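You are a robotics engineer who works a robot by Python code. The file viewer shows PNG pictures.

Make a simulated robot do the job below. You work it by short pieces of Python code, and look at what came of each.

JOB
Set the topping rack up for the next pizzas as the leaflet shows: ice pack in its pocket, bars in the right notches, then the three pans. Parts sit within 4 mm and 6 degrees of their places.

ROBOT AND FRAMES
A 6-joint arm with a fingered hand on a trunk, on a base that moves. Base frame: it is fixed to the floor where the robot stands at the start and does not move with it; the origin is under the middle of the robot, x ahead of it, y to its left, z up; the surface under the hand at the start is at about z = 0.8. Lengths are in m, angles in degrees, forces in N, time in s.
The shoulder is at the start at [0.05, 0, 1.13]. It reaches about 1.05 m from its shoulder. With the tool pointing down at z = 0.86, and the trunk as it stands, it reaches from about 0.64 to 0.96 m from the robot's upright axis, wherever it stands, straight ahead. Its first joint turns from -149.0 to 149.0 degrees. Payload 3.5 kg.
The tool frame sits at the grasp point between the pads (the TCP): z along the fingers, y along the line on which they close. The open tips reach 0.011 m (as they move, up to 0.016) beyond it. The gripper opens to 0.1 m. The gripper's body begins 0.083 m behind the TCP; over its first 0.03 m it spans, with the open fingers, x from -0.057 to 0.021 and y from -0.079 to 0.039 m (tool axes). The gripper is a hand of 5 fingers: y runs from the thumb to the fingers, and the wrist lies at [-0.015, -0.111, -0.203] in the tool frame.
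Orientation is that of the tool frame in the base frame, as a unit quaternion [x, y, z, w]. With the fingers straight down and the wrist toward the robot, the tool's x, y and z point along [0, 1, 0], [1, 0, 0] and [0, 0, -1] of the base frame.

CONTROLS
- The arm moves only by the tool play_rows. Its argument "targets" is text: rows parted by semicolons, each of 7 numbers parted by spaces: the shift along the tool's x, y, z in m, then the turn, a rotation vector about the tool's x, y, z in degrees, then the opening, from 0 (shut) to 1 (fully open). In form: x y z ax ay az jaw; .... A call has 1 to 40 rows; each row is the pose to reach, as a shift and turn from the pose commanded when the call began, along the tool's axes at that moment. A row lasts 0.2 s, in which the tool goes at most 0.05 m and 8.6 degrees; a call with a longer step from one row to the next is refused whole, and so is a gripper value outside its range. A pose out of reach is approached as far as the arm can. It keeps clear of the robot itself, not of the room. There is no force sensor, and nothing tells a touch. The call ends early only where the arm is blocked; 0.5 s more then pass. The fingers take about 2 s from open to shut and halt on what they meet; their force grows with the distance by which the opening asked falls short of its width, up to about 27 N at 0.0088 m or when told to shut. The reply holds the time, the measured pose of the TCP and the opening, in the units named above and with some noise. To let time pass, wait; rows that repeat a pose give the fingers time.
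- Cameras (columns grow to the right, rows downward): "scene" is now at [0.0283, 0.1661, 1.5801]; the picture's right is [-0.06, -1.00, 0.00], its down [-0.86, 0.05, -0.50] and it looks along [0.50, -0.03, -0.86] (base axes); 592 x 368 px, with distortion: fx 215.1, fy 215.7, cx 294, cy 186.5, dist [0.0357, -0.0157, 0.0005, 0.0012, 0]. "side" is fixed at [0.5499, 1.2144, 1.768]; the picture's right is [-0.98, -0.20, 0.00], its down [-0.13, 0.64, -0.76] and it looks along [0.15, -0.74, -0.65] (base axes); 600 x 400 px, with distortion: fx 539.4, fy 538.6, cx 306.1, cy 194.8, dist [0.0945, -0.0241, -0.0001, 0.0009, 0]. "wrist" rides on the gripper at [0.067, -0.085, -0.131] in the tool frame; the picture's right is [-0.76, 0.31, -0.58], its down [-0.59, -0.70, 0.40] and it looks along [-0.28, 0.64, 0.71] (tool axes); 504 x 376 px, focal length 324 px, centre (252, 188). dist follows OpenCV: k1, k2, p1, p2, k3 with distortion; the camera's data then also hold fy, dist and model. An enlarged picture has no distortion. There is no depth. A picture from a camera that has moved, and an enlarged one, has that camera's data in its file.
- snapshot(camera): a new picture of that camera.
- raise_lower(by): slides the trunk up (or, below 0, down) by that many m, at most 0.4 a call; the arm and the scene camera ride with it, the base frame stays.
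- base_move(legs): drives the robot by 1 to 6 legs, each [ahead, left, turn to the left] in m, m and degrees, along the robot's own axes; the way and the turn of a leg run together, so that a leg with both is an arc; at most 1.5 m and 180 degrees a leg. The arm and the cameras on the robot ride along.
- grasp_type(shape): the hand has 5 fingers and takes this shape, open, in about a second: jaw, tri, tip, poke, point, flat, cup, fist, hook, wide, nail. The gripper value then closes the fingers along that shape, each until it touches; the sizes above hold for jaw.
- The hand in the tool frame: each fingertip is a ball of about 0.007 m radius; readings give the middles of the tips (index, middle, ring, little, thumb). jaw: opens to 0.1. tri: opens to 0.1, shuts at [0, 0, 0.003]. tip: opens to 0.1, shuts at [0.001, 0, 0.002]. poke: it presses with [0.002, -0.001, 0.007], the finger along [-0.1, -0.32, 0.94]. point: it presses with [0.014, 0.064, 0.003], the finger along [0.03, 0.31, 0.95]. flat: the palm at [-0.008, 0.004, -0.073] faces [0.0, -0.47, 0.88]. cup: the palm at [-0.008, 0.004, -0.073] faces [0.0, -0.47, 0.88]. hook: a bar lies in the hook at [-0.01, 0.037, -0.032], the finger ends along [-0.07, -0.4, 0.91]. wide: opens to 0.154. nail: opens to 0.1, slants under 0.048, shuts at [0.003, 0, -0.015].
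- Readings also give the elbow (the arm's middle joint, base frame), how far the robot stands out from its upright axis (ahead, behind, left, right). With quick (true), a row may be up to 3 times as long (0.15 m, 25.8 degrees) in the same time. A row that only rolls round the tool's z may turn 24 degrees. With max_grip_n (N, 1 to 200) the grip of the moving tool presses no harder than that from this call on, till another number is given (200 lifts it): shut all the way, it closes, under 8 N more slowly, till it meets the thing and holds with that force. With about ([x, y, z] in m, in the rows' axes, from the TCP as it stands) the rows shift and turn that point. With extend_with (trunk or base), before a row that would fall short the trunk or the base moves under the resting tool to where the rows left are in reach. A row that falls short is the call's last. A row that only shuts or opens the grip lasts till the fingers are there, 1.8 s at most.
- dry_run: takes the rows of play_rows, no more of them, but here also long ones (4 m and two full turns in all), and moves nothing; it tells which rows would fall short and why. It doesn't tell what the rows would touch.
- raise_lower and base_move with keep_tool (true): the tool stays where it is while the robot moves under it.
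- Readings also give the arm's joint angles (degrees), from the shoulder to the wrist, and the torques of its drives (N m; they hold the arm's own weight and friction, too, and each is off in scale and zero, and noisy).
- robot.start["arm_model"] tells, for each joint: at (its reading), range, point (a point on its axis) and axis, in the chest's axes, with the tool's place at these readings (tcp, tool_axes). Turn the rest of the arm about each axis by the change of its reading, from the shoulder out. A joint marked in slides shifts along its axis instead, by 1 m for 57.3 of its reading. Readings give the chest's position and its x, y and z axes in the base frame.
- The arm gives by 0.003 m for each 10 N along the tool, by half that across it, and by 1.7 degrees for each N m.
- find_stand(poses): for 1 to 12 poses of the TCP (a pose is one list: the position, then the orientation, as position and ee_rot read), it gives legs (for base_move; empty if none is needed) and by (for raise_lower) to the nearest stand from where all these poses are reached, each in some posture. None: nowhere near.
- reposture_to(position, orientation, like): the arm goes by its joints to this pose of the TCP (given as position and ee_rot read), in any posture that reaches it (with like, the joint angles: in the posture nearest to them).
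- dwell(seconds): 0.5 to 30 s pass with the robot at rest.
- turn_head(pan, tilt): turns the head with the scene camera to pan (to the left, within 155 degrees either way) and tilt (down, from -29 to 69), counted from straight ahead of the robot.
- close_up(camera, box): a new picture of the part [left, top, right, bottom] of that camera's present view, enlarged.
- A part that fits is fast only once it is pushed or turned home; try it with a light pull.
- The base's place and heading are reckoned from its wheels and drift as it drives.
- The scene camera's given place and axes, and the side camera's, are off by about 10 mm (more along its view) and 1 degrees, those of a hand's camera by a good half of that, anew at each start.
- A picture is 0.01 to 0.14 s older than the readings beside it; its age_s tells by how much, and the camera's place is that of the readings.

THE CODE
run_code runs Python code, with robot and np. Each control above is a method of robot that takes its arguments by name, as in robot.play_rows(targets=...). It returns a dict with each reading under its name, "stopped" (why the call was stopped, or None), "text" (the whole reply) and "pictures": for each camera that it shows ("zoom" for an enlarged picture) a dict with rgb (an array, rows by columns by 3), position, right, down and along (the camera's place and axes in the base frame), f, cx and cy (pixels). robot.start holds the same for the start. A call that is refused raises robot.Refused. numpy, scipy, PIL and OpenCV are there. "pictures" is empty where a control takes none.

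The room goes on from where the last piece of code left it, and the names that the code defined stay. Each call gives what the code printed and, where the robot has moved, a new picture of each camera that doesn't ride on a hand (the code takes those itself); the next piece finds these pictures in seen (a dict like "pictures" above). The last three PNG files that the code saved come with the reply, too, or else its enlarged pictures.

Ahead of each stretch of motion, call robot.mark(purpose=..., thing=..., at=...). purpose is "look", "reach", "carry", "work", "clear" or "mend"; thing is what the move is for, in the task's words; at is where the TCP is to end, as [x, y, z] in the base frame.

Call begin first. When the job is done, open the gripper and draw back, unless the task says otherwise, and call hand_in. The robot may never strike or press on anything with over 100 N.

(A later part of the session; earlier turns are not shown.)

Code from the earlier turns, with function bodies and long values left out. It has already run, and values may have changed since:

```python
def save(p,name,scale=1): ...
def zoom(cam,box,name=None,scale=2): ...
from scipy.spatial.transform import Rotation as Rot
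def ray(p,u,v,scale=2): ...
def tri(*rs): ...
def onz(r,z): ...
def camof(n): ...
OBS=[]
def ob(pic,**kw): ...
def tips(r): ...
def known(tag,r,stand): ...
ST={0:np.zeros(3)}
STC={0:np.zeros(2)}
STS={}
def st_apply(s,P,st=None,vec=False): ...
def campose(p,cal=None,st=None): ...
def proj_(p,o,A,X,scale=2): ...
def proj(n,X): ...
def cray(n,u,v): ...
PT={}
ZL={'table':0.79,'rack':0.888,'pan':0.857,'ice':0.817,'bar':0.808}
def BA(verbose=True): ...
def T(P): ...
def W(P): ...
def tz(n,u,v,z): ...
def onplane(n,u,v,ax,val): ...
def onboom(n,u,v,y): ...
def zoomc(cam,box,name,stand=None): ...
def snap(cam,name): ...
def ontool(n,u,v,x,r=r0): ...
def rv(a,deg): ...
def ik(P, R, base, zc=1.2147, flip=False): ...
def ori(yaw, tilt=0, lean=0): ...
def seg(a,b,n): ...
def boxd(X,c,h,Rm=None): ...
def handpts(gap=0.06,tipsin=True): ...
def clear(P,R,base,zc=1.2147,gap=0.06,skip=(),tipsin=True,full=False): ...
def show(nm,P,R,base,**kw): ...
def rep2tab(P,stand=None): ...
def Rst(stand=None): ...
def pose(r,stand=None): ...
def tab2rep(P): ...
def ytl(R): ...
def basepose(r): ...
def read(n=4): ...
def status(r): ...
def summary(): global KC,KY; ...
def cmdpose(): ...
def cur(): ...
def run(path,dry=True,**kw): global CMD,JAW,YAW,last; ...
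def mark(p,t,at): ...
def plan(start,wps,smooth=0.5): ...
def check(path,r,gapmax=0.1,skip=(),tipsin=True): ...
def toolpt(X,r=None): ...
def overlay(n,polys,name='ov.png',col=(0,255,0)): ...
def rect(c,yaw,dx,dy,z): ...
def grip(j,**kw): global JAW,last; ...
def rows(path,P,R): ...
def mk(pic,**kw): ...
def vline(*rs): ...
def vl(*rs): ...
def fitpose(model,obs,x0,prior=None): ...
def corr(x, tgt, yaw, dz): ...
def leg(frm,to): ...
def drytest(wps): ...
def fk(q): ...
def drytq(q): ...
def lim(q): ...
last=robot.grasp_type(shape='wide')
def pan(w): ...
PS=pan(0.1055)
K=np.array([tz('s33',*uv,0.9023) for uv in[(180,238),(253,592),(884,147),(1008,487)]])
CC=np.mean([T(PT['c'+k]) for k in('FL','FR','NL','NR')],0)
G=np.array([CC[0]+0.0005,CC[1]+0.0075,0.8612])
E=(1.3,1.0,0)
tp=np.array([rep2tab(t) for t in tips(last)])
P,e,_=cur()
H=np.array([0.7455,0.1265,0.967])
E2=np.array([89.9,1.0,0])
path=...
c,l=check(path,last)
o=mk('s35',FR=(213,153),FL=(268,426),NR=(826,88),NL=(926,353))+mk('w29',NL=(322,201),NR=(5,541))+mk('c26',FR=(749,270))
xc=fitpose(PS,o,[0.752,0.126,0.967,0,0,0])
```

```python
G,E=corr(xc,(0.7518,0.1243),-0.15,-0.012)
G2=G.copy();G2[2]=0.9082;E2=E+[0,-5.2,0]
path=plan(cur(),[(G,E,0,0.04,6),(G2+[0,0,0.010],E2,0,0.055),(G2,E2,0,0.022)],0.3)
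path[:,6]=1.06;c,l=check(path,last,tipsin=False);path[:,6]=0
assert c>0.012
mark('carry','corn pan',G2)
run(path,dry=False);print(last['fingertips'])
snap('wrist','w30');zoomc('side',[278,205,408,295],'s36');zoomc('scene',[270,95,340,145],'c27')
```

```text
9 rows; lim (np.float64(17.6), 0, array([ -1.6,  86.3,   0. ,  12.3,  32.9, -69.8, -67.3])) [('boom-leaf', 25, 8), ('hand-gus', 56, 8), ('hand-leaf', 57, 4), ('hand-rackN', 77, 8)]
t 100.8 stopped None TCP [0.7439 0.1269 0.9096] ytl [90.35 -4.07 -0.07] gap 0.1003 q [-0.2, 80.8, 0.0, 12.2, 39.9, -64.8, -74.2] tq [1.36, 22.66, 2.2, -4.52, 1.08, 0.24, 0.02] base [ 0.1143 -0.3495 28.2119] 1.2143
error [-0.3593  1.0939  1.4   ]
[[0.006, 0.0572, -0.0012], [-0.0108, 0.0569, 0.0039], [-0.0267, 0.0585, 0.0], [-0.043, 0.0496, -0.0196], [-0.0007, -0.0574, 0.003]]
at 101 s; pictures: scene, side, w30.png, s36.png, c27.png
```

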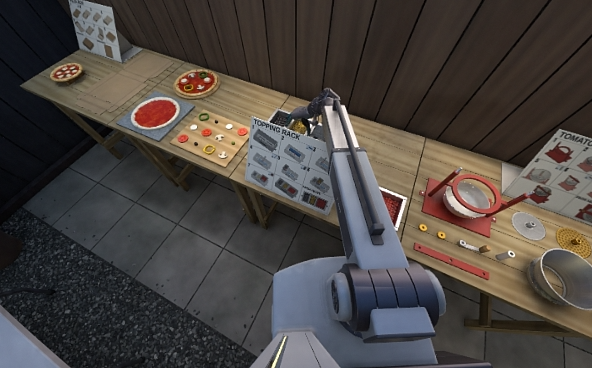

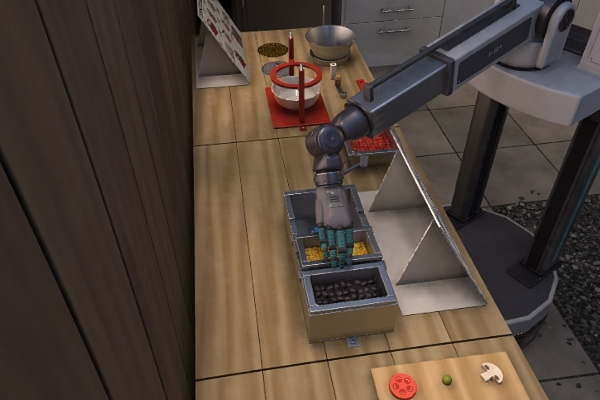

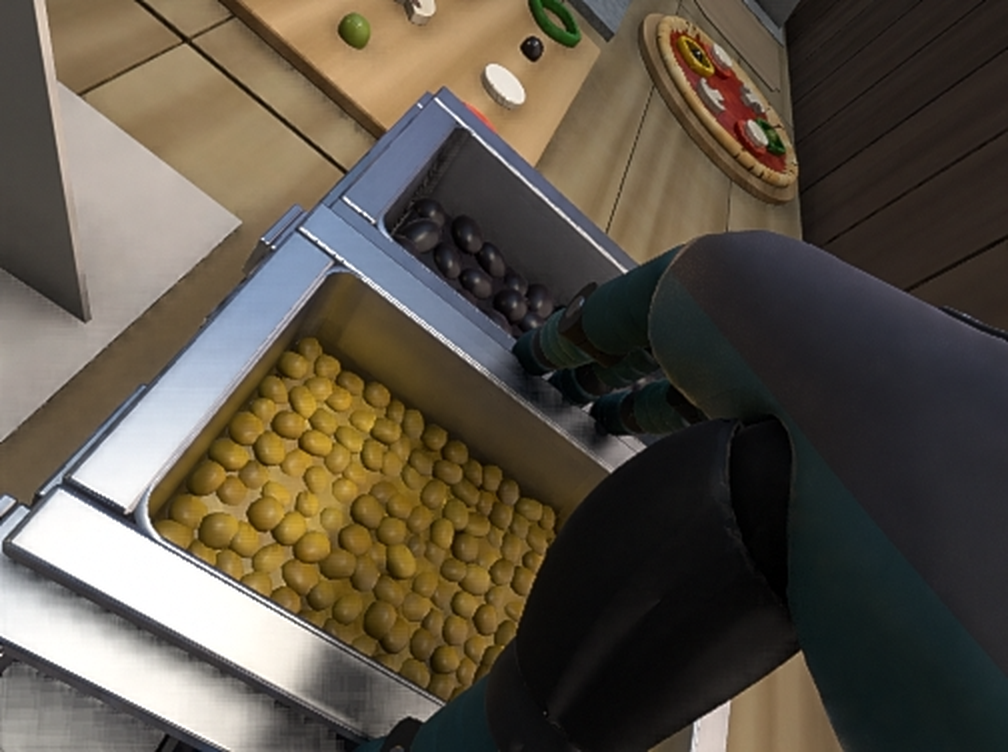

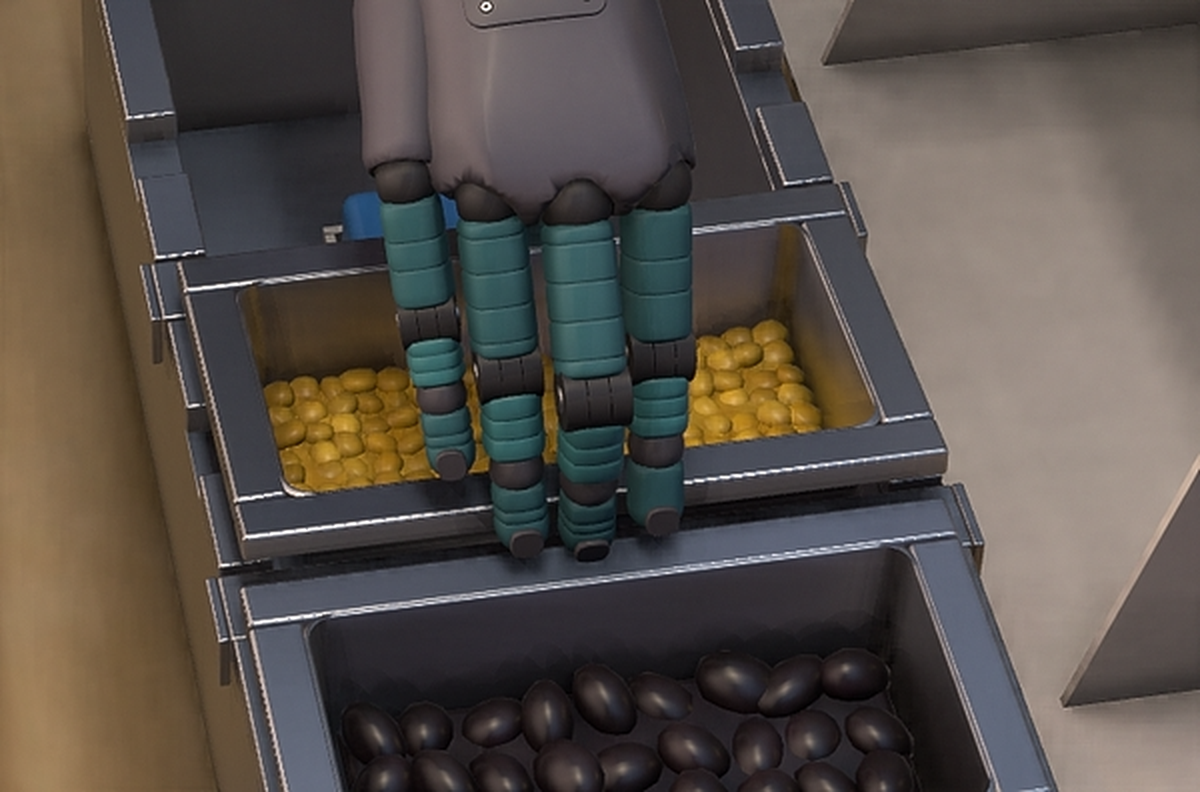

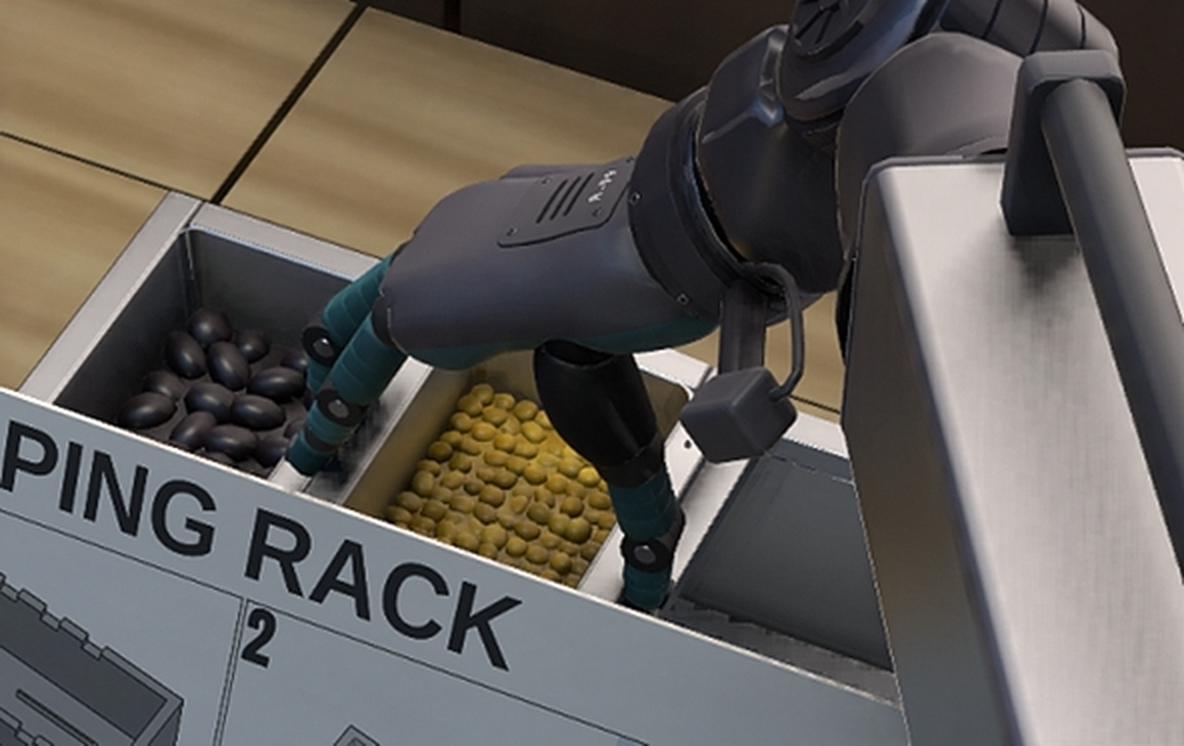

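```python
o=mk('s36',FR=(178,262),FL=(241,542),NR=(836,190),NL=(947,452))+mk('w30',NL=(321,203),NR=(3,544))+mk('c27',FR=(711,368))
xc=fitpose(PS,o,[0.752,0.126,0.91,0,0,5])
Rm=Rot.from_euler('ZYX',xc[3:],degrees=True);print({k:xc[:3]+Rm.apply(v-[0,0,0.007]) for k,v in PS.items()})
print('wrist check',tz('w30',445,87,0.9023))
```

```text
pose [ 0.7503  0.1267  0.9103  1.5142 -1.7342  5.3414] sd [0.0002 0.0002 0.0003 0.1215 0.1936 0.3035] res [ 0.   2.9  7.6  0.8 -1.6  0.4  5.2  1.2 -2.2 -2.8  7.  -0.3 14.9 -0.7]
{'FL': array([0.8364, 0.1822, 0.9109]), 'FR': array([0.8394, 0.0772, 0.9011]), 'NL': array([0.6615, 0.1775, 0.9056]), 'NR': array([0.6646, 0.0725, 0.8958])}
wrist check [0.6649 0.2882 0.9023]
at 101 s; pictures: none, as the robot has not moved
```

```python
xc=fitpose(PS,o[:-1],[0.752,0.126,0.91,0,0,5])
Rm=Rot.from_euler('ZYX',xc[3:],degrees=True);print({k:xc[:3]+Rm.apply(v-[0,0,0.007]) for k,v in PS.items()})
print(proj('c27',W(xc[:3]+Rm.apply(PS['FR']))))
```

```text
pose [ 0.7507  0.1228  0.9075 -0.3203  0.0234  5.4403] sd [0.0002 0.0003 0.0004 0.1826 0.2723 0.3246] res [ 0.8  1.1  1.  -1.2  0.8 -1.2  0.4  0.2  0.6  1.6  1.   0.2]
{'FL': array([0.8385, 0.1755, 0.9055]), 'FR': array([0.8379, 0.0705, 0.8955]), 'NL': array([0.6635, 0.1765, 0.9056]), 'NR': array([0.6629, 0.0714, 0.8956])}
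[[749.2461 388.8281]]
at 101 s; pictures: none, as the robot has not moved
```

```python
P,e,_=cur();G=P+[0.001,0.002,0]
run(np.array([[*(P+G)/2,*e,0],[*G,*e,0],[*G,*e,0]]),dry=False)
mark('clear','corn pan',G+[0,0,0.05])
run(np.array([[*G,*e,j] for j in(0.60,0.625,0.65,0.675,0.70,0.73,0.76)]),dry=False)
snap('wrist','w31');zoomc('side',[278,205,408,295],'s37')
```

```text
t 101.5 stopped None TCP [0.7464 0.1275 0.9095] ytl [90.24 -4.09  0.05] gap 0.1003 q [-0.3, 80.9, 0.0, 12.3, 39.9, -64.8, -74.2] tq [1.07, 22.17, 2.22, -3.78, 1.0, 0.33, 0.01] base [ 0.1142 -0.3497 28.2119] 1.2143
error [ 1.1386 -0.2578  1.3   ]
t 104.2 stopped None TCP [0.7467 0.1277 0.9096] ytl [90.35 -4.2   0.02] gap 0.1163 q [-0.3, 80.9, 0.0, 12.4, 39.8, -64.7, -74.1] tq [1.14, 20.42, 2.3, -3.65, 0.74, 0.1, 0.01] base [ 0.114  -0.3497 28.2119] 1.2143
error [ 1.4328 -0.0494  1.4   ]
at 104 s; pictures: scene, side, w31.png, s37.png
```

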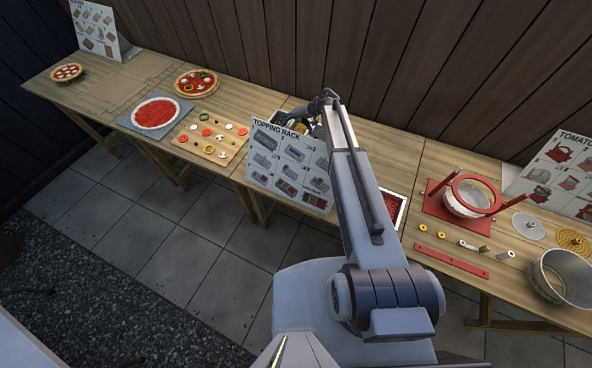

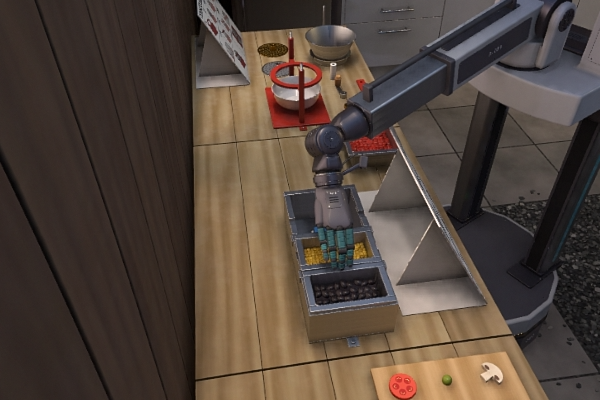

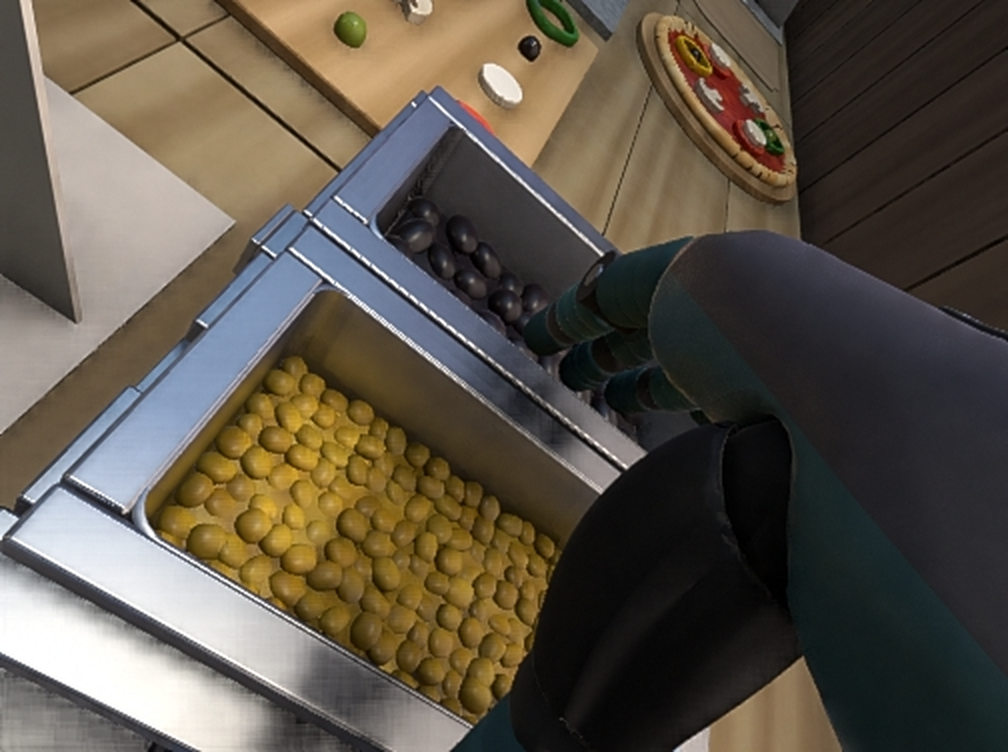

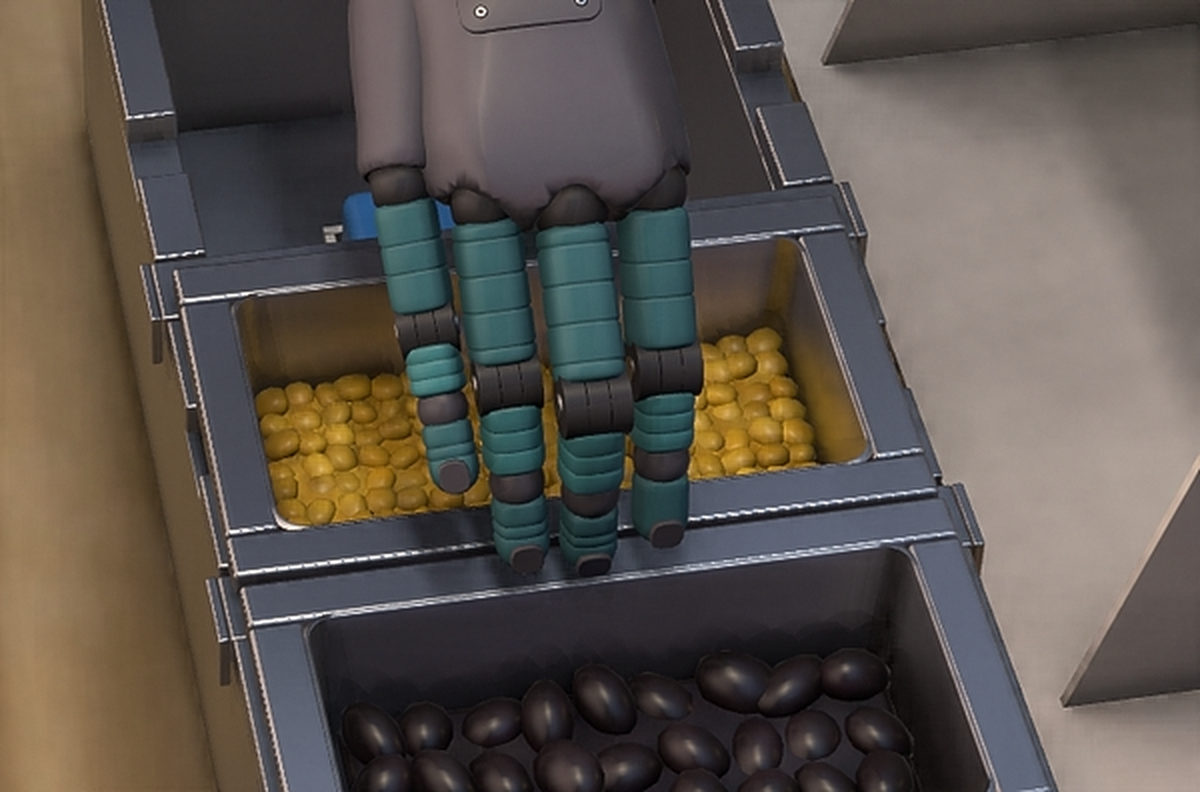

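```python
K=np.array([tz('s37',*uv,0.9023) for uv in[(173,271),(236,577),(833,201),(938,490)]]);print('corn pan',K,K.mean(0))
RC=np.mean([T(PT['r'+k]) for k in('FL','FR','NL','NR')],0);print(RC)
for base in[(0.01,-0.035,28),(0.0,-0.06,28),(0.03,0.0,28)]:
    print(base)
    for nm,p,e in[('pick',[RC[0],RC[1]+0.006,0.857],(-2.2,0,-2)),('hi',[RC[0],RC[1]+0.006,0.92],(-2.2,0,-2)),('mid',[0.68,-0.27,0.975],(45,0,-2)),('over',[0.745,-0.01,0.975],(90,0,-2)),('place',[0.745,-0.01,0.894],(90,0,-2)),('now',[0.747,0.128,0.97],(90,0,0))]:
        show('  '+nm,p,ori(*e),base,zc=1.214,gap=0.1,tipsin=False)
zoomc('scene',[345,175,415,235],'c28')
```

```text
corn pan [[0.8399 0.0718 0.9023]
 [0.8407 0.1774 0.9023]
 [0.6652 0.0752 0.9023]
 [0.6657 0.1785 0.9023]] [0.7529 0.1257 0.9023]
[ 0.5513 -0.3413  0.8653]
(0.01, -0.035, 28)
  pick [ 68.4  73.1   0.    2.8  29.5 -45.4 -54.6] lim 13.9 [('hand-leaf', 95), ('hand-mill', 145), ('hand-gus', 156)]
  hi [ 68.4  79.8   0.    1.9  26.7 -51.4 -50.4] lim 9.6 [('hand-leaf', 116), ('hand-mill', 152), ('hand-gus', 167)]
  mid [ 59.8  86.8   0.    9.8  36.4 -78.  -82.5] lim 10.2 [('hand-leaf', 107), ('boom-leaf', 139), ('hand-gus', 170)]
  over [  36.9   87.1    0.    13.    36.8  -91.4 -100.1] lim 5.1 [('hand-leaf', 67), ('boom-leaf', 81), ('hand-gus', 107)]
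  place [  36.9   80.6    0.    13.5   36.9  -86.2 -104. ] lim 13.3 [('boom-leaf', 18), ('hand-rackR', 37), ('hand-gus', 49)]
  now [ 25.7  86.7   0.   13.1  37.1 -85.9 -90.2] lim 4.9 [('hand-leaf', 72), ('boom-leaf', 77), ('hand-gus', 108)]
(0.0, -0.06, 28)
  pick [ 65.4  72.8   0.    2.3  28.  -43.9 -51.3] lim 11.7 [('hand-leaf', 95), ('hand-mill', 145), ('hand-gus', 156)]
  hi [ 65.4  79.6   0.    1.5  25.1 -50.  -47.1] lim 7.4 [('hand-leaf', 116), ('hand-mill', 152), ('hand-gus', 167)]
  mid [ 57.5  86.8   0.    9.6  36.1 -76.6 -80.6] lim 11.2 [('hand-leaf', 107), ('boom-leaf', 142), ('hand-gus', 170)]
  over [ 34.8  87.1   0.   13.4  37.  -90.2 -98.4] lim 5.2 [('hand-leaf', 67), ('boom-leaf', 81), ('hand-gus', 107)]
  place [  34.8   80.7    0.    13.9   37.1  -85.  -102.3] lim 13.1 [('boom-leaf', 18), ('hand-rackR', 37), ('hand-gus', 49)]
  now [ 23.8  86.7   0.   13.8  37.1 -84.8 -88.6] lim 5.4 [('hand-leaf', 72), ('boom-leaf', 77), ('hand-gus', 108)]
(0.03, 0.0, 28)
  pick [ 72.8  73.3   0.    3.3  31.5 -47.8 -59.4] lim 16.3 [('hand-leaf', 95), ('hand-mill', 145), ('hand-gus', 156)]
  hi [ 72.8  80.    0.    2.4  28.8 -53.6 -55.1] lim 12.2 [('hand-leaf', 116), ('hand-mill', 152), ('hand-gus', 167)]
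  mid [ 63.4  86.8   0.    9.9  36.7 -80.1 -85.4] lim 8.9 [('hand-leaf', 107), ('boom-leaf', 133), ('hand-gus', 170)]
  over [  40.1   87.     0.    12.3   36.6  -93.2 -102.6] lim 5.2 [('hand-leaf', 67), ('boom-leaf', 81), ('hand-gus', 107)]
  place [  40.1   80.4    0.    12.8   36.5  -87.9 -106.6] lim 13.7 [('boom-leaf', 18), ('hand-rackR', 37), ('hand-gus', 49)]
  now [ 28.6  86.6   0.   11.9  37.1 -87.6 -92.5] lim 4.4 [('hand-leaf', 72), ('boom-leaf', 78), ('hand-gus', 108)]
at 104 s; pictures: c28.png
```

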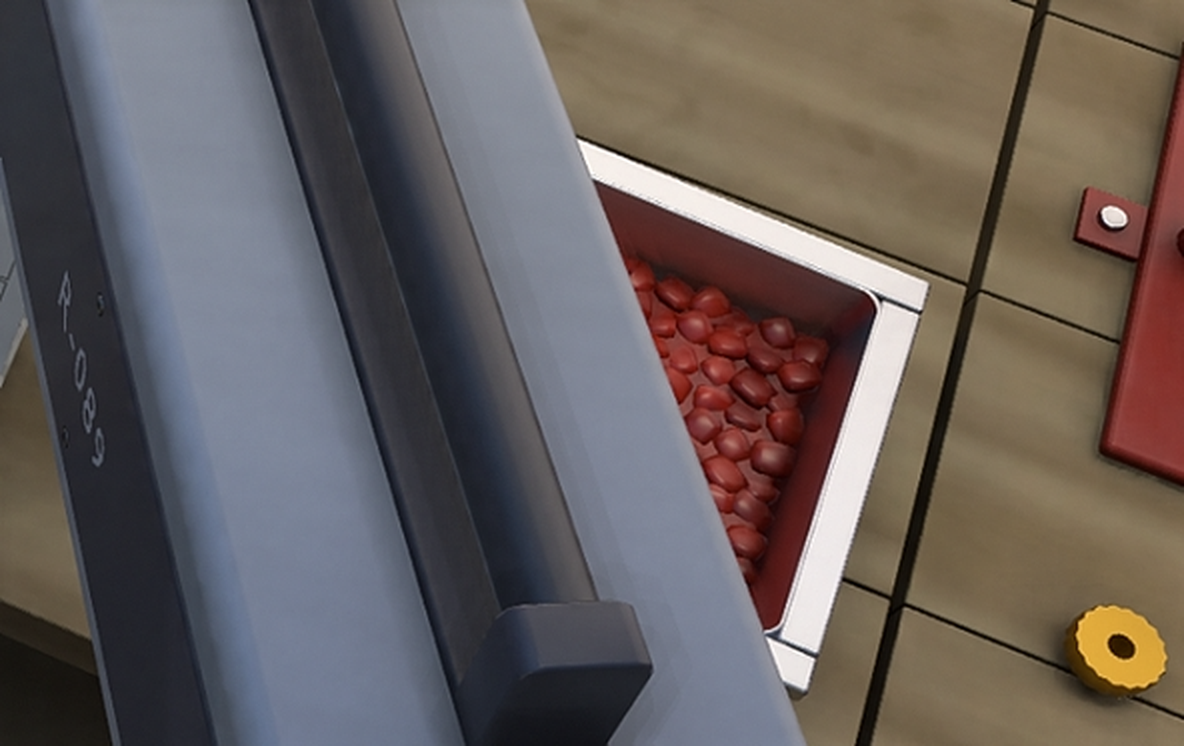

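```python
SC=(0.003,-0.02,0);b0,_z=basepose(last)
rel=rv([0,0,1],-SC[2])@[RC[0]-SC[0],RC[1]+0.006-SC[1],0];UP=np.array([b0[0],b0[1],0.94])+rv([0,0,1],b0[2])@rel;yw=-2.2+(b0[2]-SC[2]);print(UP,yw)
P,e,_=cur()
path=plan((P,e,0.76),[(P+[0,0,0.045],e,0.76,0.13),((0.76,-0.16,0.975),(52,0,-1),0.6,0.22),(UP,(yw,0,-2),0.56,0.2)])
c,l=check(path,last,gapmax=0.154,tipsin=False);assert c>0.012 and l>1
# dry run of the later pick poses, as they will lie relative to the base
def asnow(p,e): return np.array([b0[0],b0[1],0])+rv([0,0,1],b0[2]-SC[2])@(np.array(p)-[SC[0],SC[1],0]),(e[0]+b0[2]-SC[2],e[1],e[2])
d=drytest([(UP,(yw,0,-2))]+[asnow(p,e) for p,e in[([RC[0],RC[1]+0.006,0.857],(-2.2,0,-2)),([RC[0],RC[1]+0.006,0.92],(-2.2,0,-2)),([0.68,-0.27,0.975],(45,0,-2)),([0.745,-0.01,0.975],(90,0,-2)),([0.745,-0.01,0.894],(90,0,-2))]]);print(d)
assert d.startswith('every')
mark('reach','red pan',[RC[0],RC[1]+0.006,0.857])
assert run(path) is not None
zoomc('side',[275,185,410,320],'s38')
b0,_z=basepose(last);legs=[leg(b0,SC)];print(legs)
last=robot.base_move(legs=legs);print(last['text'])
ST[3]=ST[2].copy();STC[3]=np.array(last['robot x, y, heading'][:2]);STS[3]=np.array([0.02,0.02,0.03]);CUR=3;CMD=None;YAW=0
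status(last);known('f7',last,3)
snap('wrist','w32');zoomc('scene',[270,95,470,235],'c29')
```

```text
[ 0.7462 -0.3684  0.94  ] 26.011873340028078
17 rows; lim (np.float64(7.4), 16, array([ 39.5,  81.9,   0. ,   1.5,  25.5, -52.9, -48.3])) [('boom-leaf', 29, 0), ('hand-leaf', 44, 7), ('hand-gus', 59, 0), ('hand-rackN', 80, 0)]
every row is in reach
t 108.7 stopped None TCP [ 0.7457 -0.3708  0.9414] ytl [25.94 -0.03 -1.96] gap 0.0909 q [39.6, 82.1, 0.0, 1.5, 25.4, -53.2, -48.1] tq [0.86, 15.85, 2.29, -2.66, 0.41, 0.41, 0.06] base [ 0.1139 -0.3499 28.2119] 1.2133
error [-0.5273 -2.3721  1.4   ]
[[-0.0274, 0.3505, -28.21]]
time: 111.2
position: [0.6331, -0.1134, 0.9405]
ee_rot: [0.58, 0.814, -0.009, 0.014]
finger_gap: 0.0909
shape: wide
fingertips: [[0.0066, 0.0485, 0.0017], [-0.0112, 0.0505, 0.0044], [-0.0259, 0.0502, -0.0005], [-0.0426, 0.0496, -0.0193], [-0.0003, -0.0517, 0.0029]]
joint angles: [39.6, 82.0, 0.0, 1.5, 25.4, -53.1, -48.1]
joint torques: [0.51, 15.89, 2.27, -3.04, 0.4, 0.5, 0.06]
elbow: [0.4367, -0.1251, 1.1581]
trunk travel left (down, up): [-0.709, 0.001]
robot x, y, heading: [0.0125, -0.017, 20.8]
stands out: [0.617, 0.335, 0.31, 0.377]
chest position: [0.0088, -0.0176, 1.2134]
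chest axes: [[0.9323, 0.3618, 0.001], [-0.3618, 0.9323, 0.0006], [-0.0007, -0.0009, 1.0]]
head pan, tilt: [-3.2, 59.9]
t 111.2 stopped None TCP [ 0.5524 -0.3292  0.9405] ytl [-1.93 -0.09 -1.91] gap 0.0909 q [39.6, 82.0, 0.0, 1.5, 25.4, -53.1, -48.1] tq [0.51, 15.89, 2.27, -3.04, 0.4, 0.5, 0.06] base [ 0.0038 -0.0162  0.2207] 1.2134
at 111 s; pictures: scene, side, s38.png, w32.png, c29.png
```

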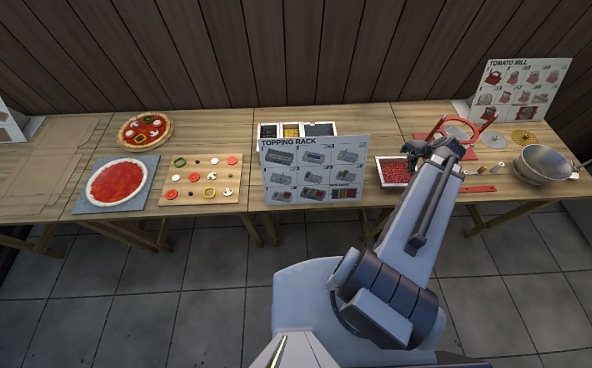

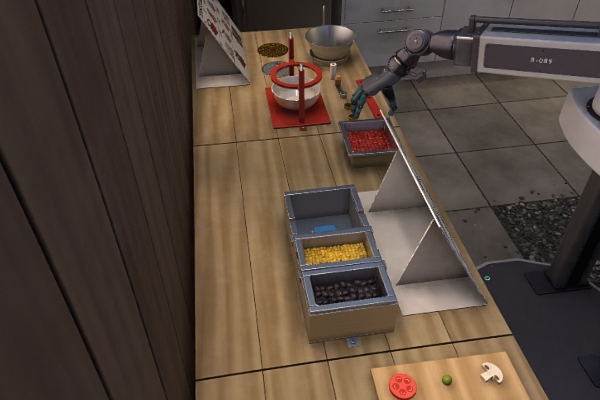

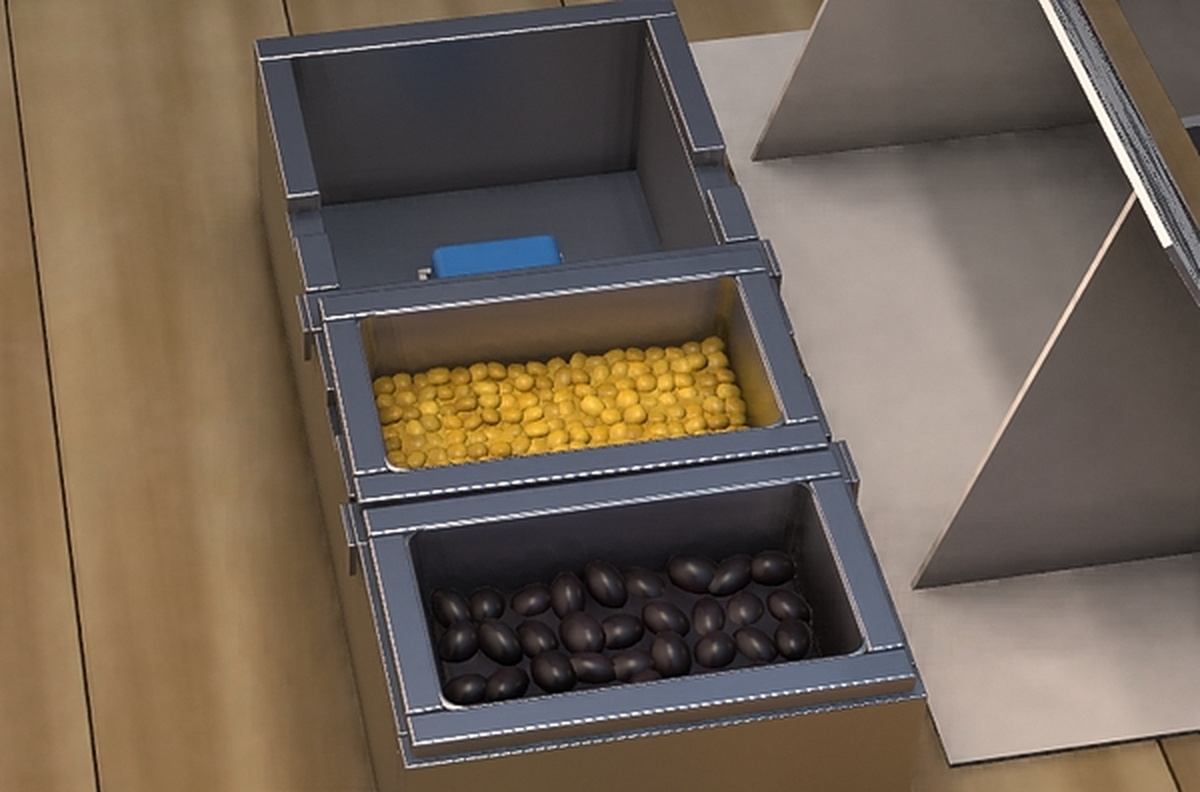

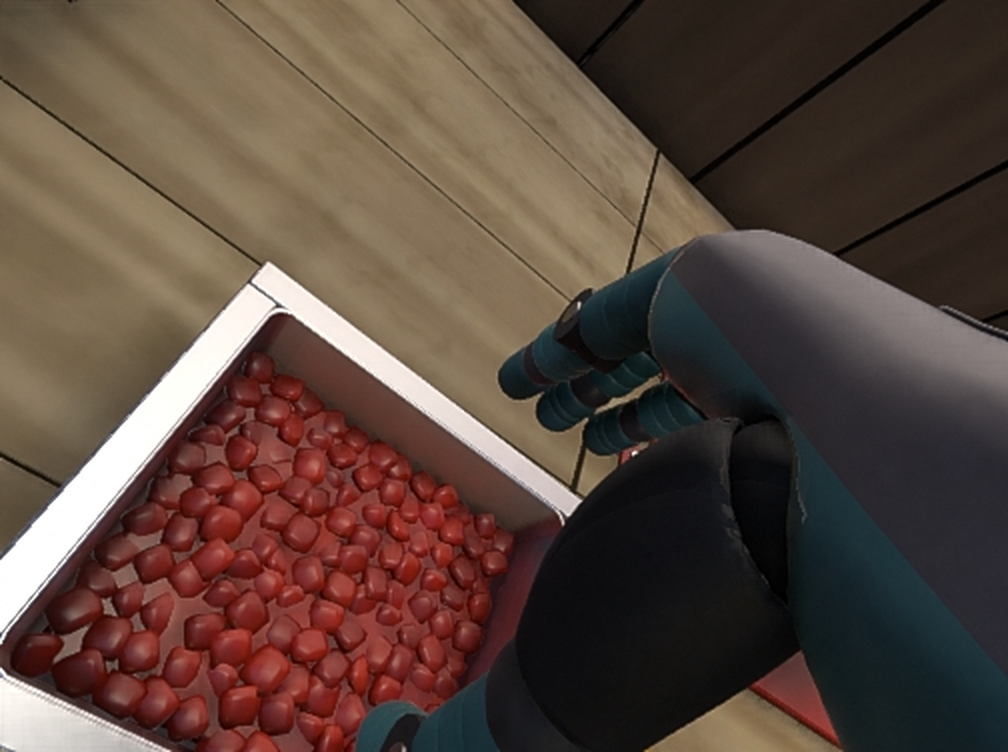

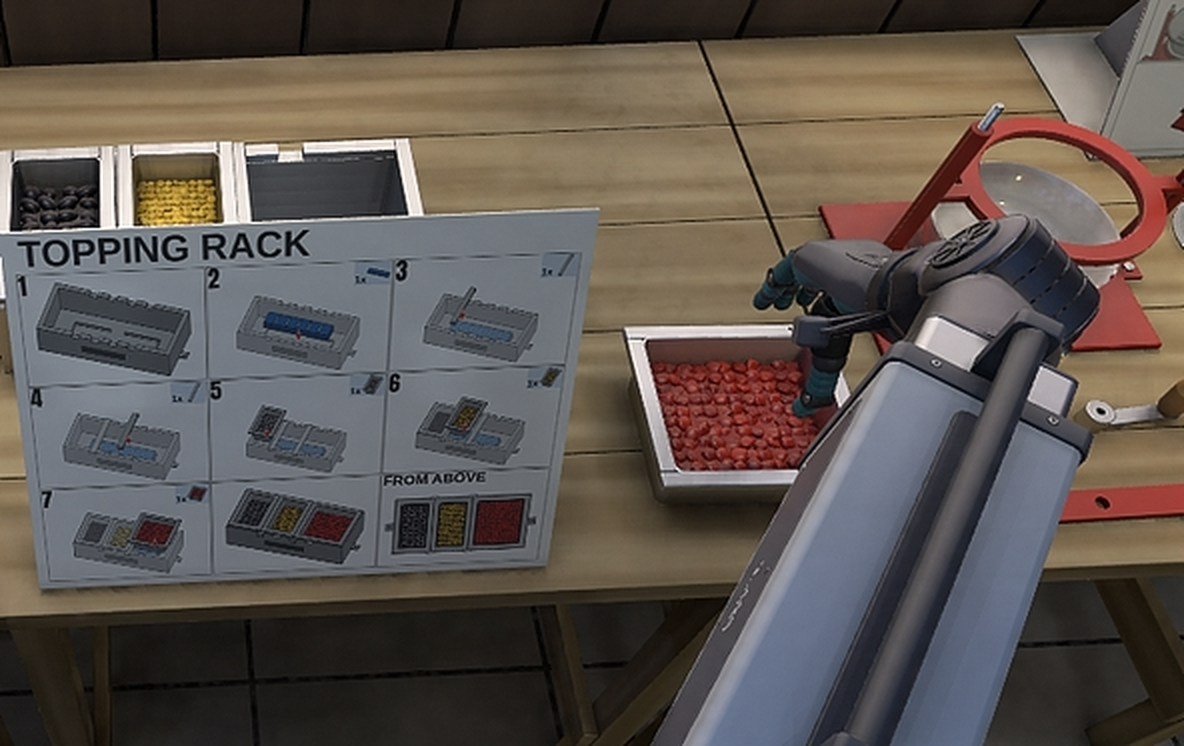

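```python
ob('c29',rFL=(624,328),rNL=(663,487),kFR=(408,139),lTR=(600,209),T1=(769,217),n4R=(303,143),n4L=(278,144))
ob('w32',rFL=(267,261,2.5),T1=(607,333,30))
OBS.pop()
zoomc('side',[335,75,415,175],'s39');zoomc('scene',[368,138,428,195],'c30')
s,idx,off=BA();summary();status(last)
print(proj('s39',[st_apply(3,t) for t in tips(last)]),proj('c30',[st_apply(3,t) for t in tips(last)]))
print(tz('w32',267,261,ZL['pan']),T(PT['rFL']))
```

```text
resid h2.png f0t [ 4.2 -9.7]
  resid s9.png f1i [-7.4  9.8]
  resid c8.png n4L [3.3 0.1]
  resid c8.png T3 [-4.4  1.3]
  resid c10.png b2FR [-4.1 -0.9]
  resid w8.png b1NL [ 3.  -7.8]
  resid w8.png f3i [ 2.6 -7.1]
  resid c18.png cNR [-1.1  7.3]
  resid c18.png oNL [-0.9  3.8]
  resid w21.png cNR [ 7.3 -4.9]
cost 129.38639743380259 476
scene [-1.3333 -1.3196 -5.6826] [-0.1968 -0.5306 -0.3367]
side [-6.0856 -1.3325 -5.5635] [0.0519 0.1327 0.1122]
wrist [ 7.176  -5.1748  2.3257] [-0.0364 -0.1334 -0.0363]
{0: (array([0., 0.]), np.float64(0.0)), 1: (array([ 4.3239, -2.4462]), np.float64(-0.06684114871238415)), 2: (array([0.5775, 3.925 ]), np.float64(0.25967302725763475)), 3: (array([ 1.5168, -1.5901]), np.float64(-0.23485939439047074))} {'table': np.float64(0.8011938639538185), 'rack': np.float64(0.8953133973978169), 'pan': np.float64(0.8652839390765017), 'ice': np.float64(0.8286439975375177), 'bar': np.float64(0.8174496824035496), 'rail': np.float64(0.8135928117104086)}
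rack centre [0.7518 0.0985 0.8954] yaw -0.22956173876891395 L 0.38327944787782975 W 0.1817894227529731
notches [np.float64(0.17899274082505107), np.float64(0.12492813491013569), np.float64(0.07102036029708225), np.float64(0.01705473173044865)]
pocket [array([0.7834, 0.2226, 0.8136]), array([0.7205, 0.2226, 0.8136]), array([ 0.7828, -0.0262,  0.8137]), array([ 0.7196, -0.0264,  0.8136])]
ice [0.9356 0.186  0.8287] yaw 3.68 3.59 dY 0.1666 dX 0.0367
b1 [1.0129 0.1149 0.8175] yaw 1.38 0.25 dY 0.19 dX 0.0201
b2 [ 0.7528 -0.2034  0.8174] yaw -2.54 -1.91 dY 0.02 dX 0.19
o [ 0.9292 -0.3292  0.8653] yaw -0.71 -0.63 dY 0.1053 dX 0.175
c [ 0.959  -0.1325  0.8652] yaw 1.35 1.12 dY 0.1752 dX 0.1058
r [ 0.5513 -0.3413  0.8653] yaw -2.25 -2.24 dY 0.1744 dX 0.1599
t 111.2 stopped None TCP [ 0.5485 -0.3394  0.9405] ytl [-2.43 -0.09 -1.91] gap 0.0909 q [39.6, 82.0, 0.0, 1.5, 25.4, -53.1, -48.1] tq [0.51, 15.89, 2.27, -3.04, 0.4, 0.5, 0.06] base [ 0.0027 -0.0216 -0.2726] 1.2134
[[457.1869 330.8343]
 [441.7285 309.6441]
 [435.7175 275.6392]
 [432.0092 206.4949]
 [724.8208 304.4306]] [[628.6564 182.4097]
 [679.1467 181.1036]
 [731.3284 170.8033]
 [809.5996 132.948 ]
 [732.1319 440.1344]]
[ 0.6352 -0.2574  0.8653] [ 0.6346 -0.2572  0.8652]
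at 111 s; pictures: s39.png, c30.png
```

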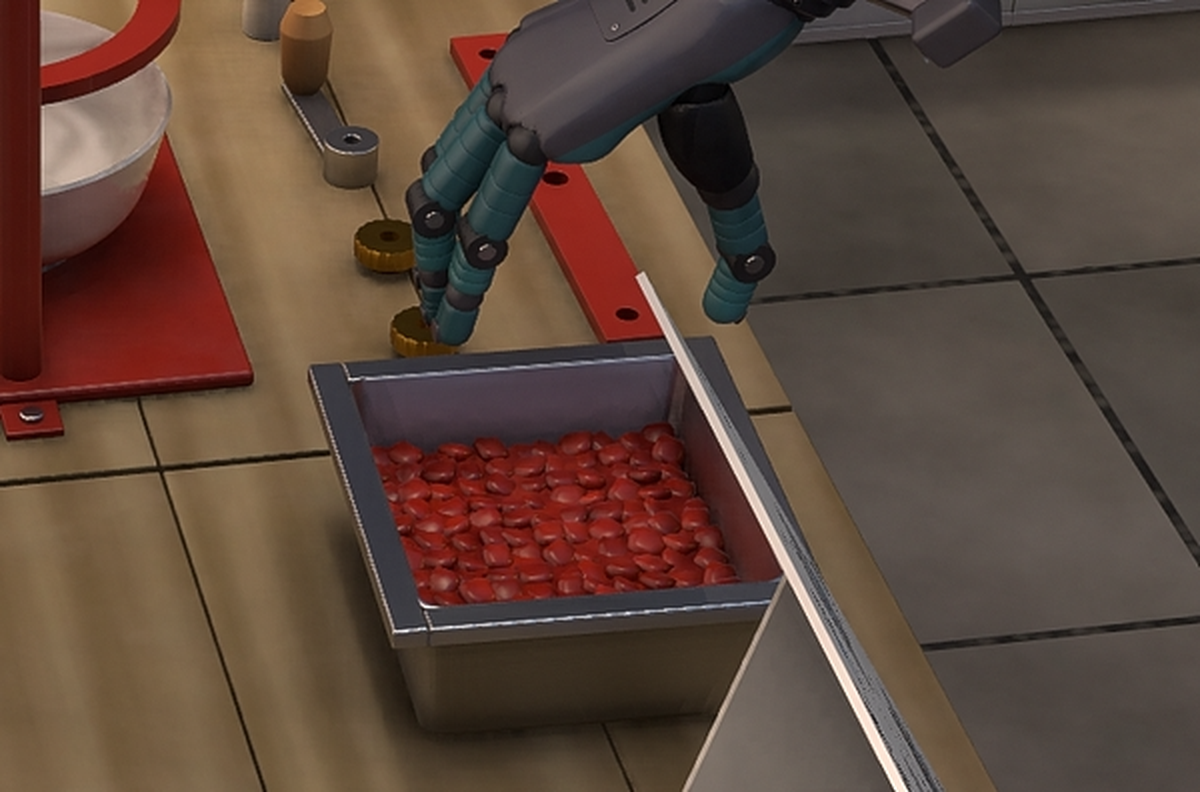

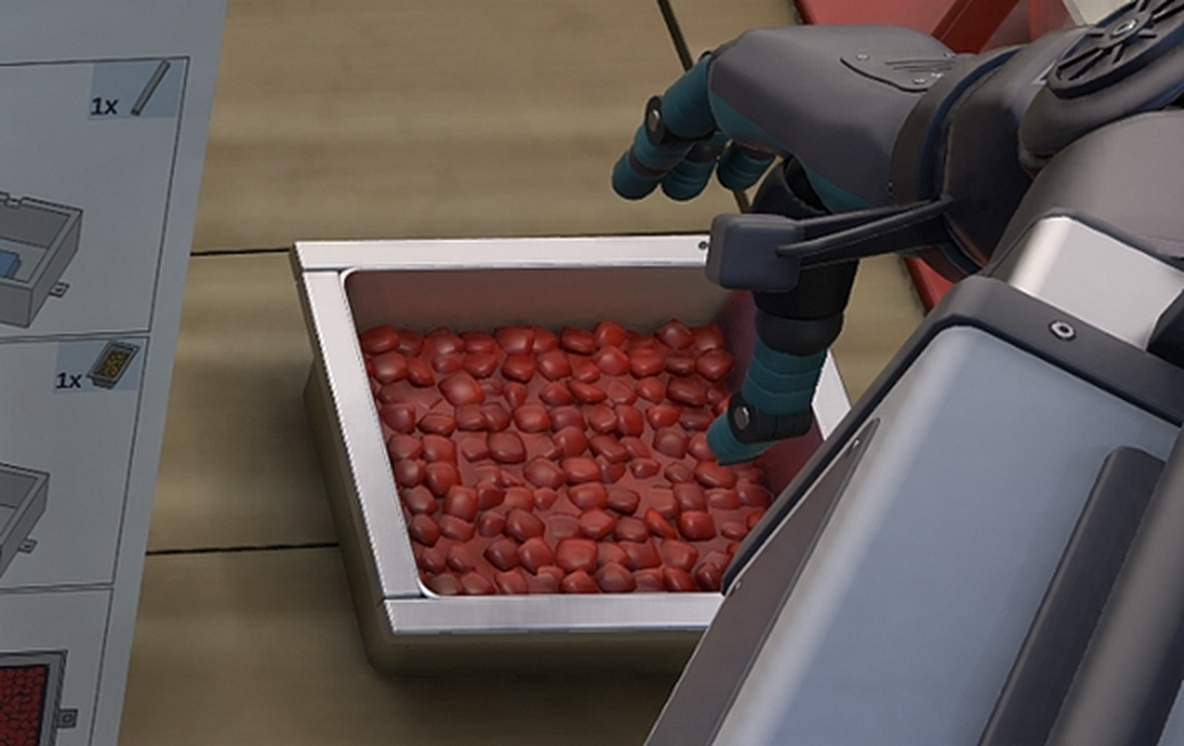

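```python
f1=tri(cray('c30',380,339),cray('w32',258,366),cray('c3',322,345));f2=tri(cray('c30',459,388),cray('c3',421,371),cray('w32',241,497));print(T(f1[0]),f1[1],T(f2[0]),f2[1])
assert max(T(f1[0])[2],T(f2[0])[2])<0.843
RC=np.mean([T(PT['r'+k]) for k in('FL','FR','NL','NR')],0)
G=np.array([RC[0]+0.0012,RC[1]+0.0065,0.8565]);E=(-2.25,0.5,-2)
path=plan(cur(),[(G+[0,0,0.03],E,0.58,0.1),(G,E,0.58,0.05)],0.4)
c,l=check(path,last,gapmax=0.154);assert c>0.012 and l>1
mark('reach','red pan',G)
assert run(path) is not None
print([rep2tab(t) for t in tips(last)])
assert abs(pose(last)[0][2]-G[2])<0.003
run(np.array([[*G,*E,j] for j in(0.64,0.70,0.76)]),dry=False);print(last['fingertips'])
snap('wrist','w33');zoomc('side',[335,105,415,175],'s40');zoomc('scene',[368,138,428,195],'c31')
```

```text
[ 0.5943 -0.2774  0.8624] 0.002809188958472873 [ 0.5538 -0.2896  0.8822] 0.007425977429400036
Traceback (most recent call last):
  File "code74", line 2, in <module>
    assert max(T(f1[0])[2],T(f2[0])[2])<0.843
           ^^^^^^^^^^^^^^^^^^^^^^^^^^^^^^^^^^
AssertionError
at 111 s; pictures: none, as the robot has not moved
```

```python
RC=np.mean([T(PT['r'+k]) for k in('FL','FR','NL','NR')],0);Rr=rv([0,0,1],-2.25)
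def onwall(n,u,v,ax,val):
    o,d=cray(n,u,v);o=Rr.T@(T(o)-RC);d=Rr.T@T(d);return o+d*(val-o[ax])/d[ax]
print([onwall('c30',*uv,0,0.060) for uv in[(380,328),(515,329),(608,322),(672,321)]])
print([onwall('s4',*uv,1,-0.067) for uv in[(605,298),(720,293),(838,285),(950,272)]])
print([onwall('w32',*uv,0,0.060) for uv in[(290,378),(383,447),(446,488)]])
print([onwall('w32',*uv,1,0.067) for uv in[(185,448),(115,540),(68,598)]])
```

```text
[array([ 0.06  ,  0.0523, -0.0252]), array([ 0.06  ,  0.0033, -0.0269]), array([ 0.06  , -0.0287, -0.0234]), array([ 0.06  , -0.0515, -0.0233])]
[array([ 0.0445, -0.067 , -0.025 ]), array([ 0.0115, -0.067 , -0.0262]), array([-0.0225, -0.067 , -0.0264]), array([-0.0547, -0.067 , -0.0248])]
[array([ 0.06  ,  0.0536, -0.0245]), array([ 0.06  ,  0.0061, -0.0263]), array([ 0.06  , -0.0268, -0.0236])]
[array([ 0.0561,  0.067 , -0.1324]), array([-0.0194,  0.067 , -0.0375]), array([-0.0378,  0.067 , -0.0519])]
at 111 s; pictures: none, as the robot has not moved
```

```python
G=np.array([RC[0]+0.0012,RC[1]+0.0065,0.8558]);E=(-2.25,0.5,-2)
path=plan(cur(),[(G+[0,0,0.03],E,0.58,0.1),(G,E,0.58,0.05)],0.4)
c,l=check(path,last,gapmax=0.154);assert c>0.012 and l>1
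mark('reach','red pan',G)
assert run(path) is not None
print([rep2tab(t) for t in tips(last)])
assert abs(pose(last)[0][2]-G[2])<0.003
run(np.array([[*G,*E,j] for j in(0.64,0.70,0.76)]),dry=False);print(last['fingertips'])
snap('wrist','w33');zoomc('side',[335,105,415,175],'s40');zoomc('scene',[368,138,428,195],'c31')
```

```text
8 rows; lim (np.float64(7.4), 0, array([ 39.6,  81.5,   0. ,   1.5,  25.8, -52.6, -48.6])) [('hand-leaf', 93, 7), ('hand-mill', 141, 2), ('hand-gus', 155, 7), ('boom-leaf', 168, 7)]
t 113.6 stopped None TCP [ 0.5524 -0.3361  0.8561] ytl [-2.51  0.32 -1.92] gap 0.0888 q [38.9, 72.9, 0.0, 2.6, 28.2, -45.0, -52.5] tq [1.2, 15.2, 2.33, -7.69, 0.46, 0.41, -0.03] base [ 0.0028 -0.0213 -0.2289] 1.2134
error [-0.0632 -1.2322  0.3   ]
[array([ 0.6037, -0.3334,  0.8548]), array([ 0.6026, -0.3495,  0.8529]), array([ 0.6029, -0.3644,  0.8568]), array([ 0.6002, -0.3802,  0.8765]), array([ 0.5007, -0.3342,  0.8535])]
t 115.5 stopped None TCP [ 0.5526 -0.3365  0.8561] ytl [-2.51  0.55 -1.8 ] gap 0.1163 q [38.9, 73.0, 0.0, 2.6, 28.1, -45.2, -52.4] tq [0.36, 14.97, 2.32, -8.53, 0.44, 0.15, 0.05] base [ 0.0029 -0.0215 -0.2289] 1.2135
error [ 0.1061 -1.6212  0.3   ]
[[0.0054, 0.0604, -0.0036], [-0.0101, 0.0603, -0.0006], [-0.0274, 0.0625, -0.0033], [-0.0425, 0.0626, -0.0253], [-0.0031, -0.0528, 0.0019]]
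at 116 s; pictures: scene, side, w33.png, s40.png, c31.png
```

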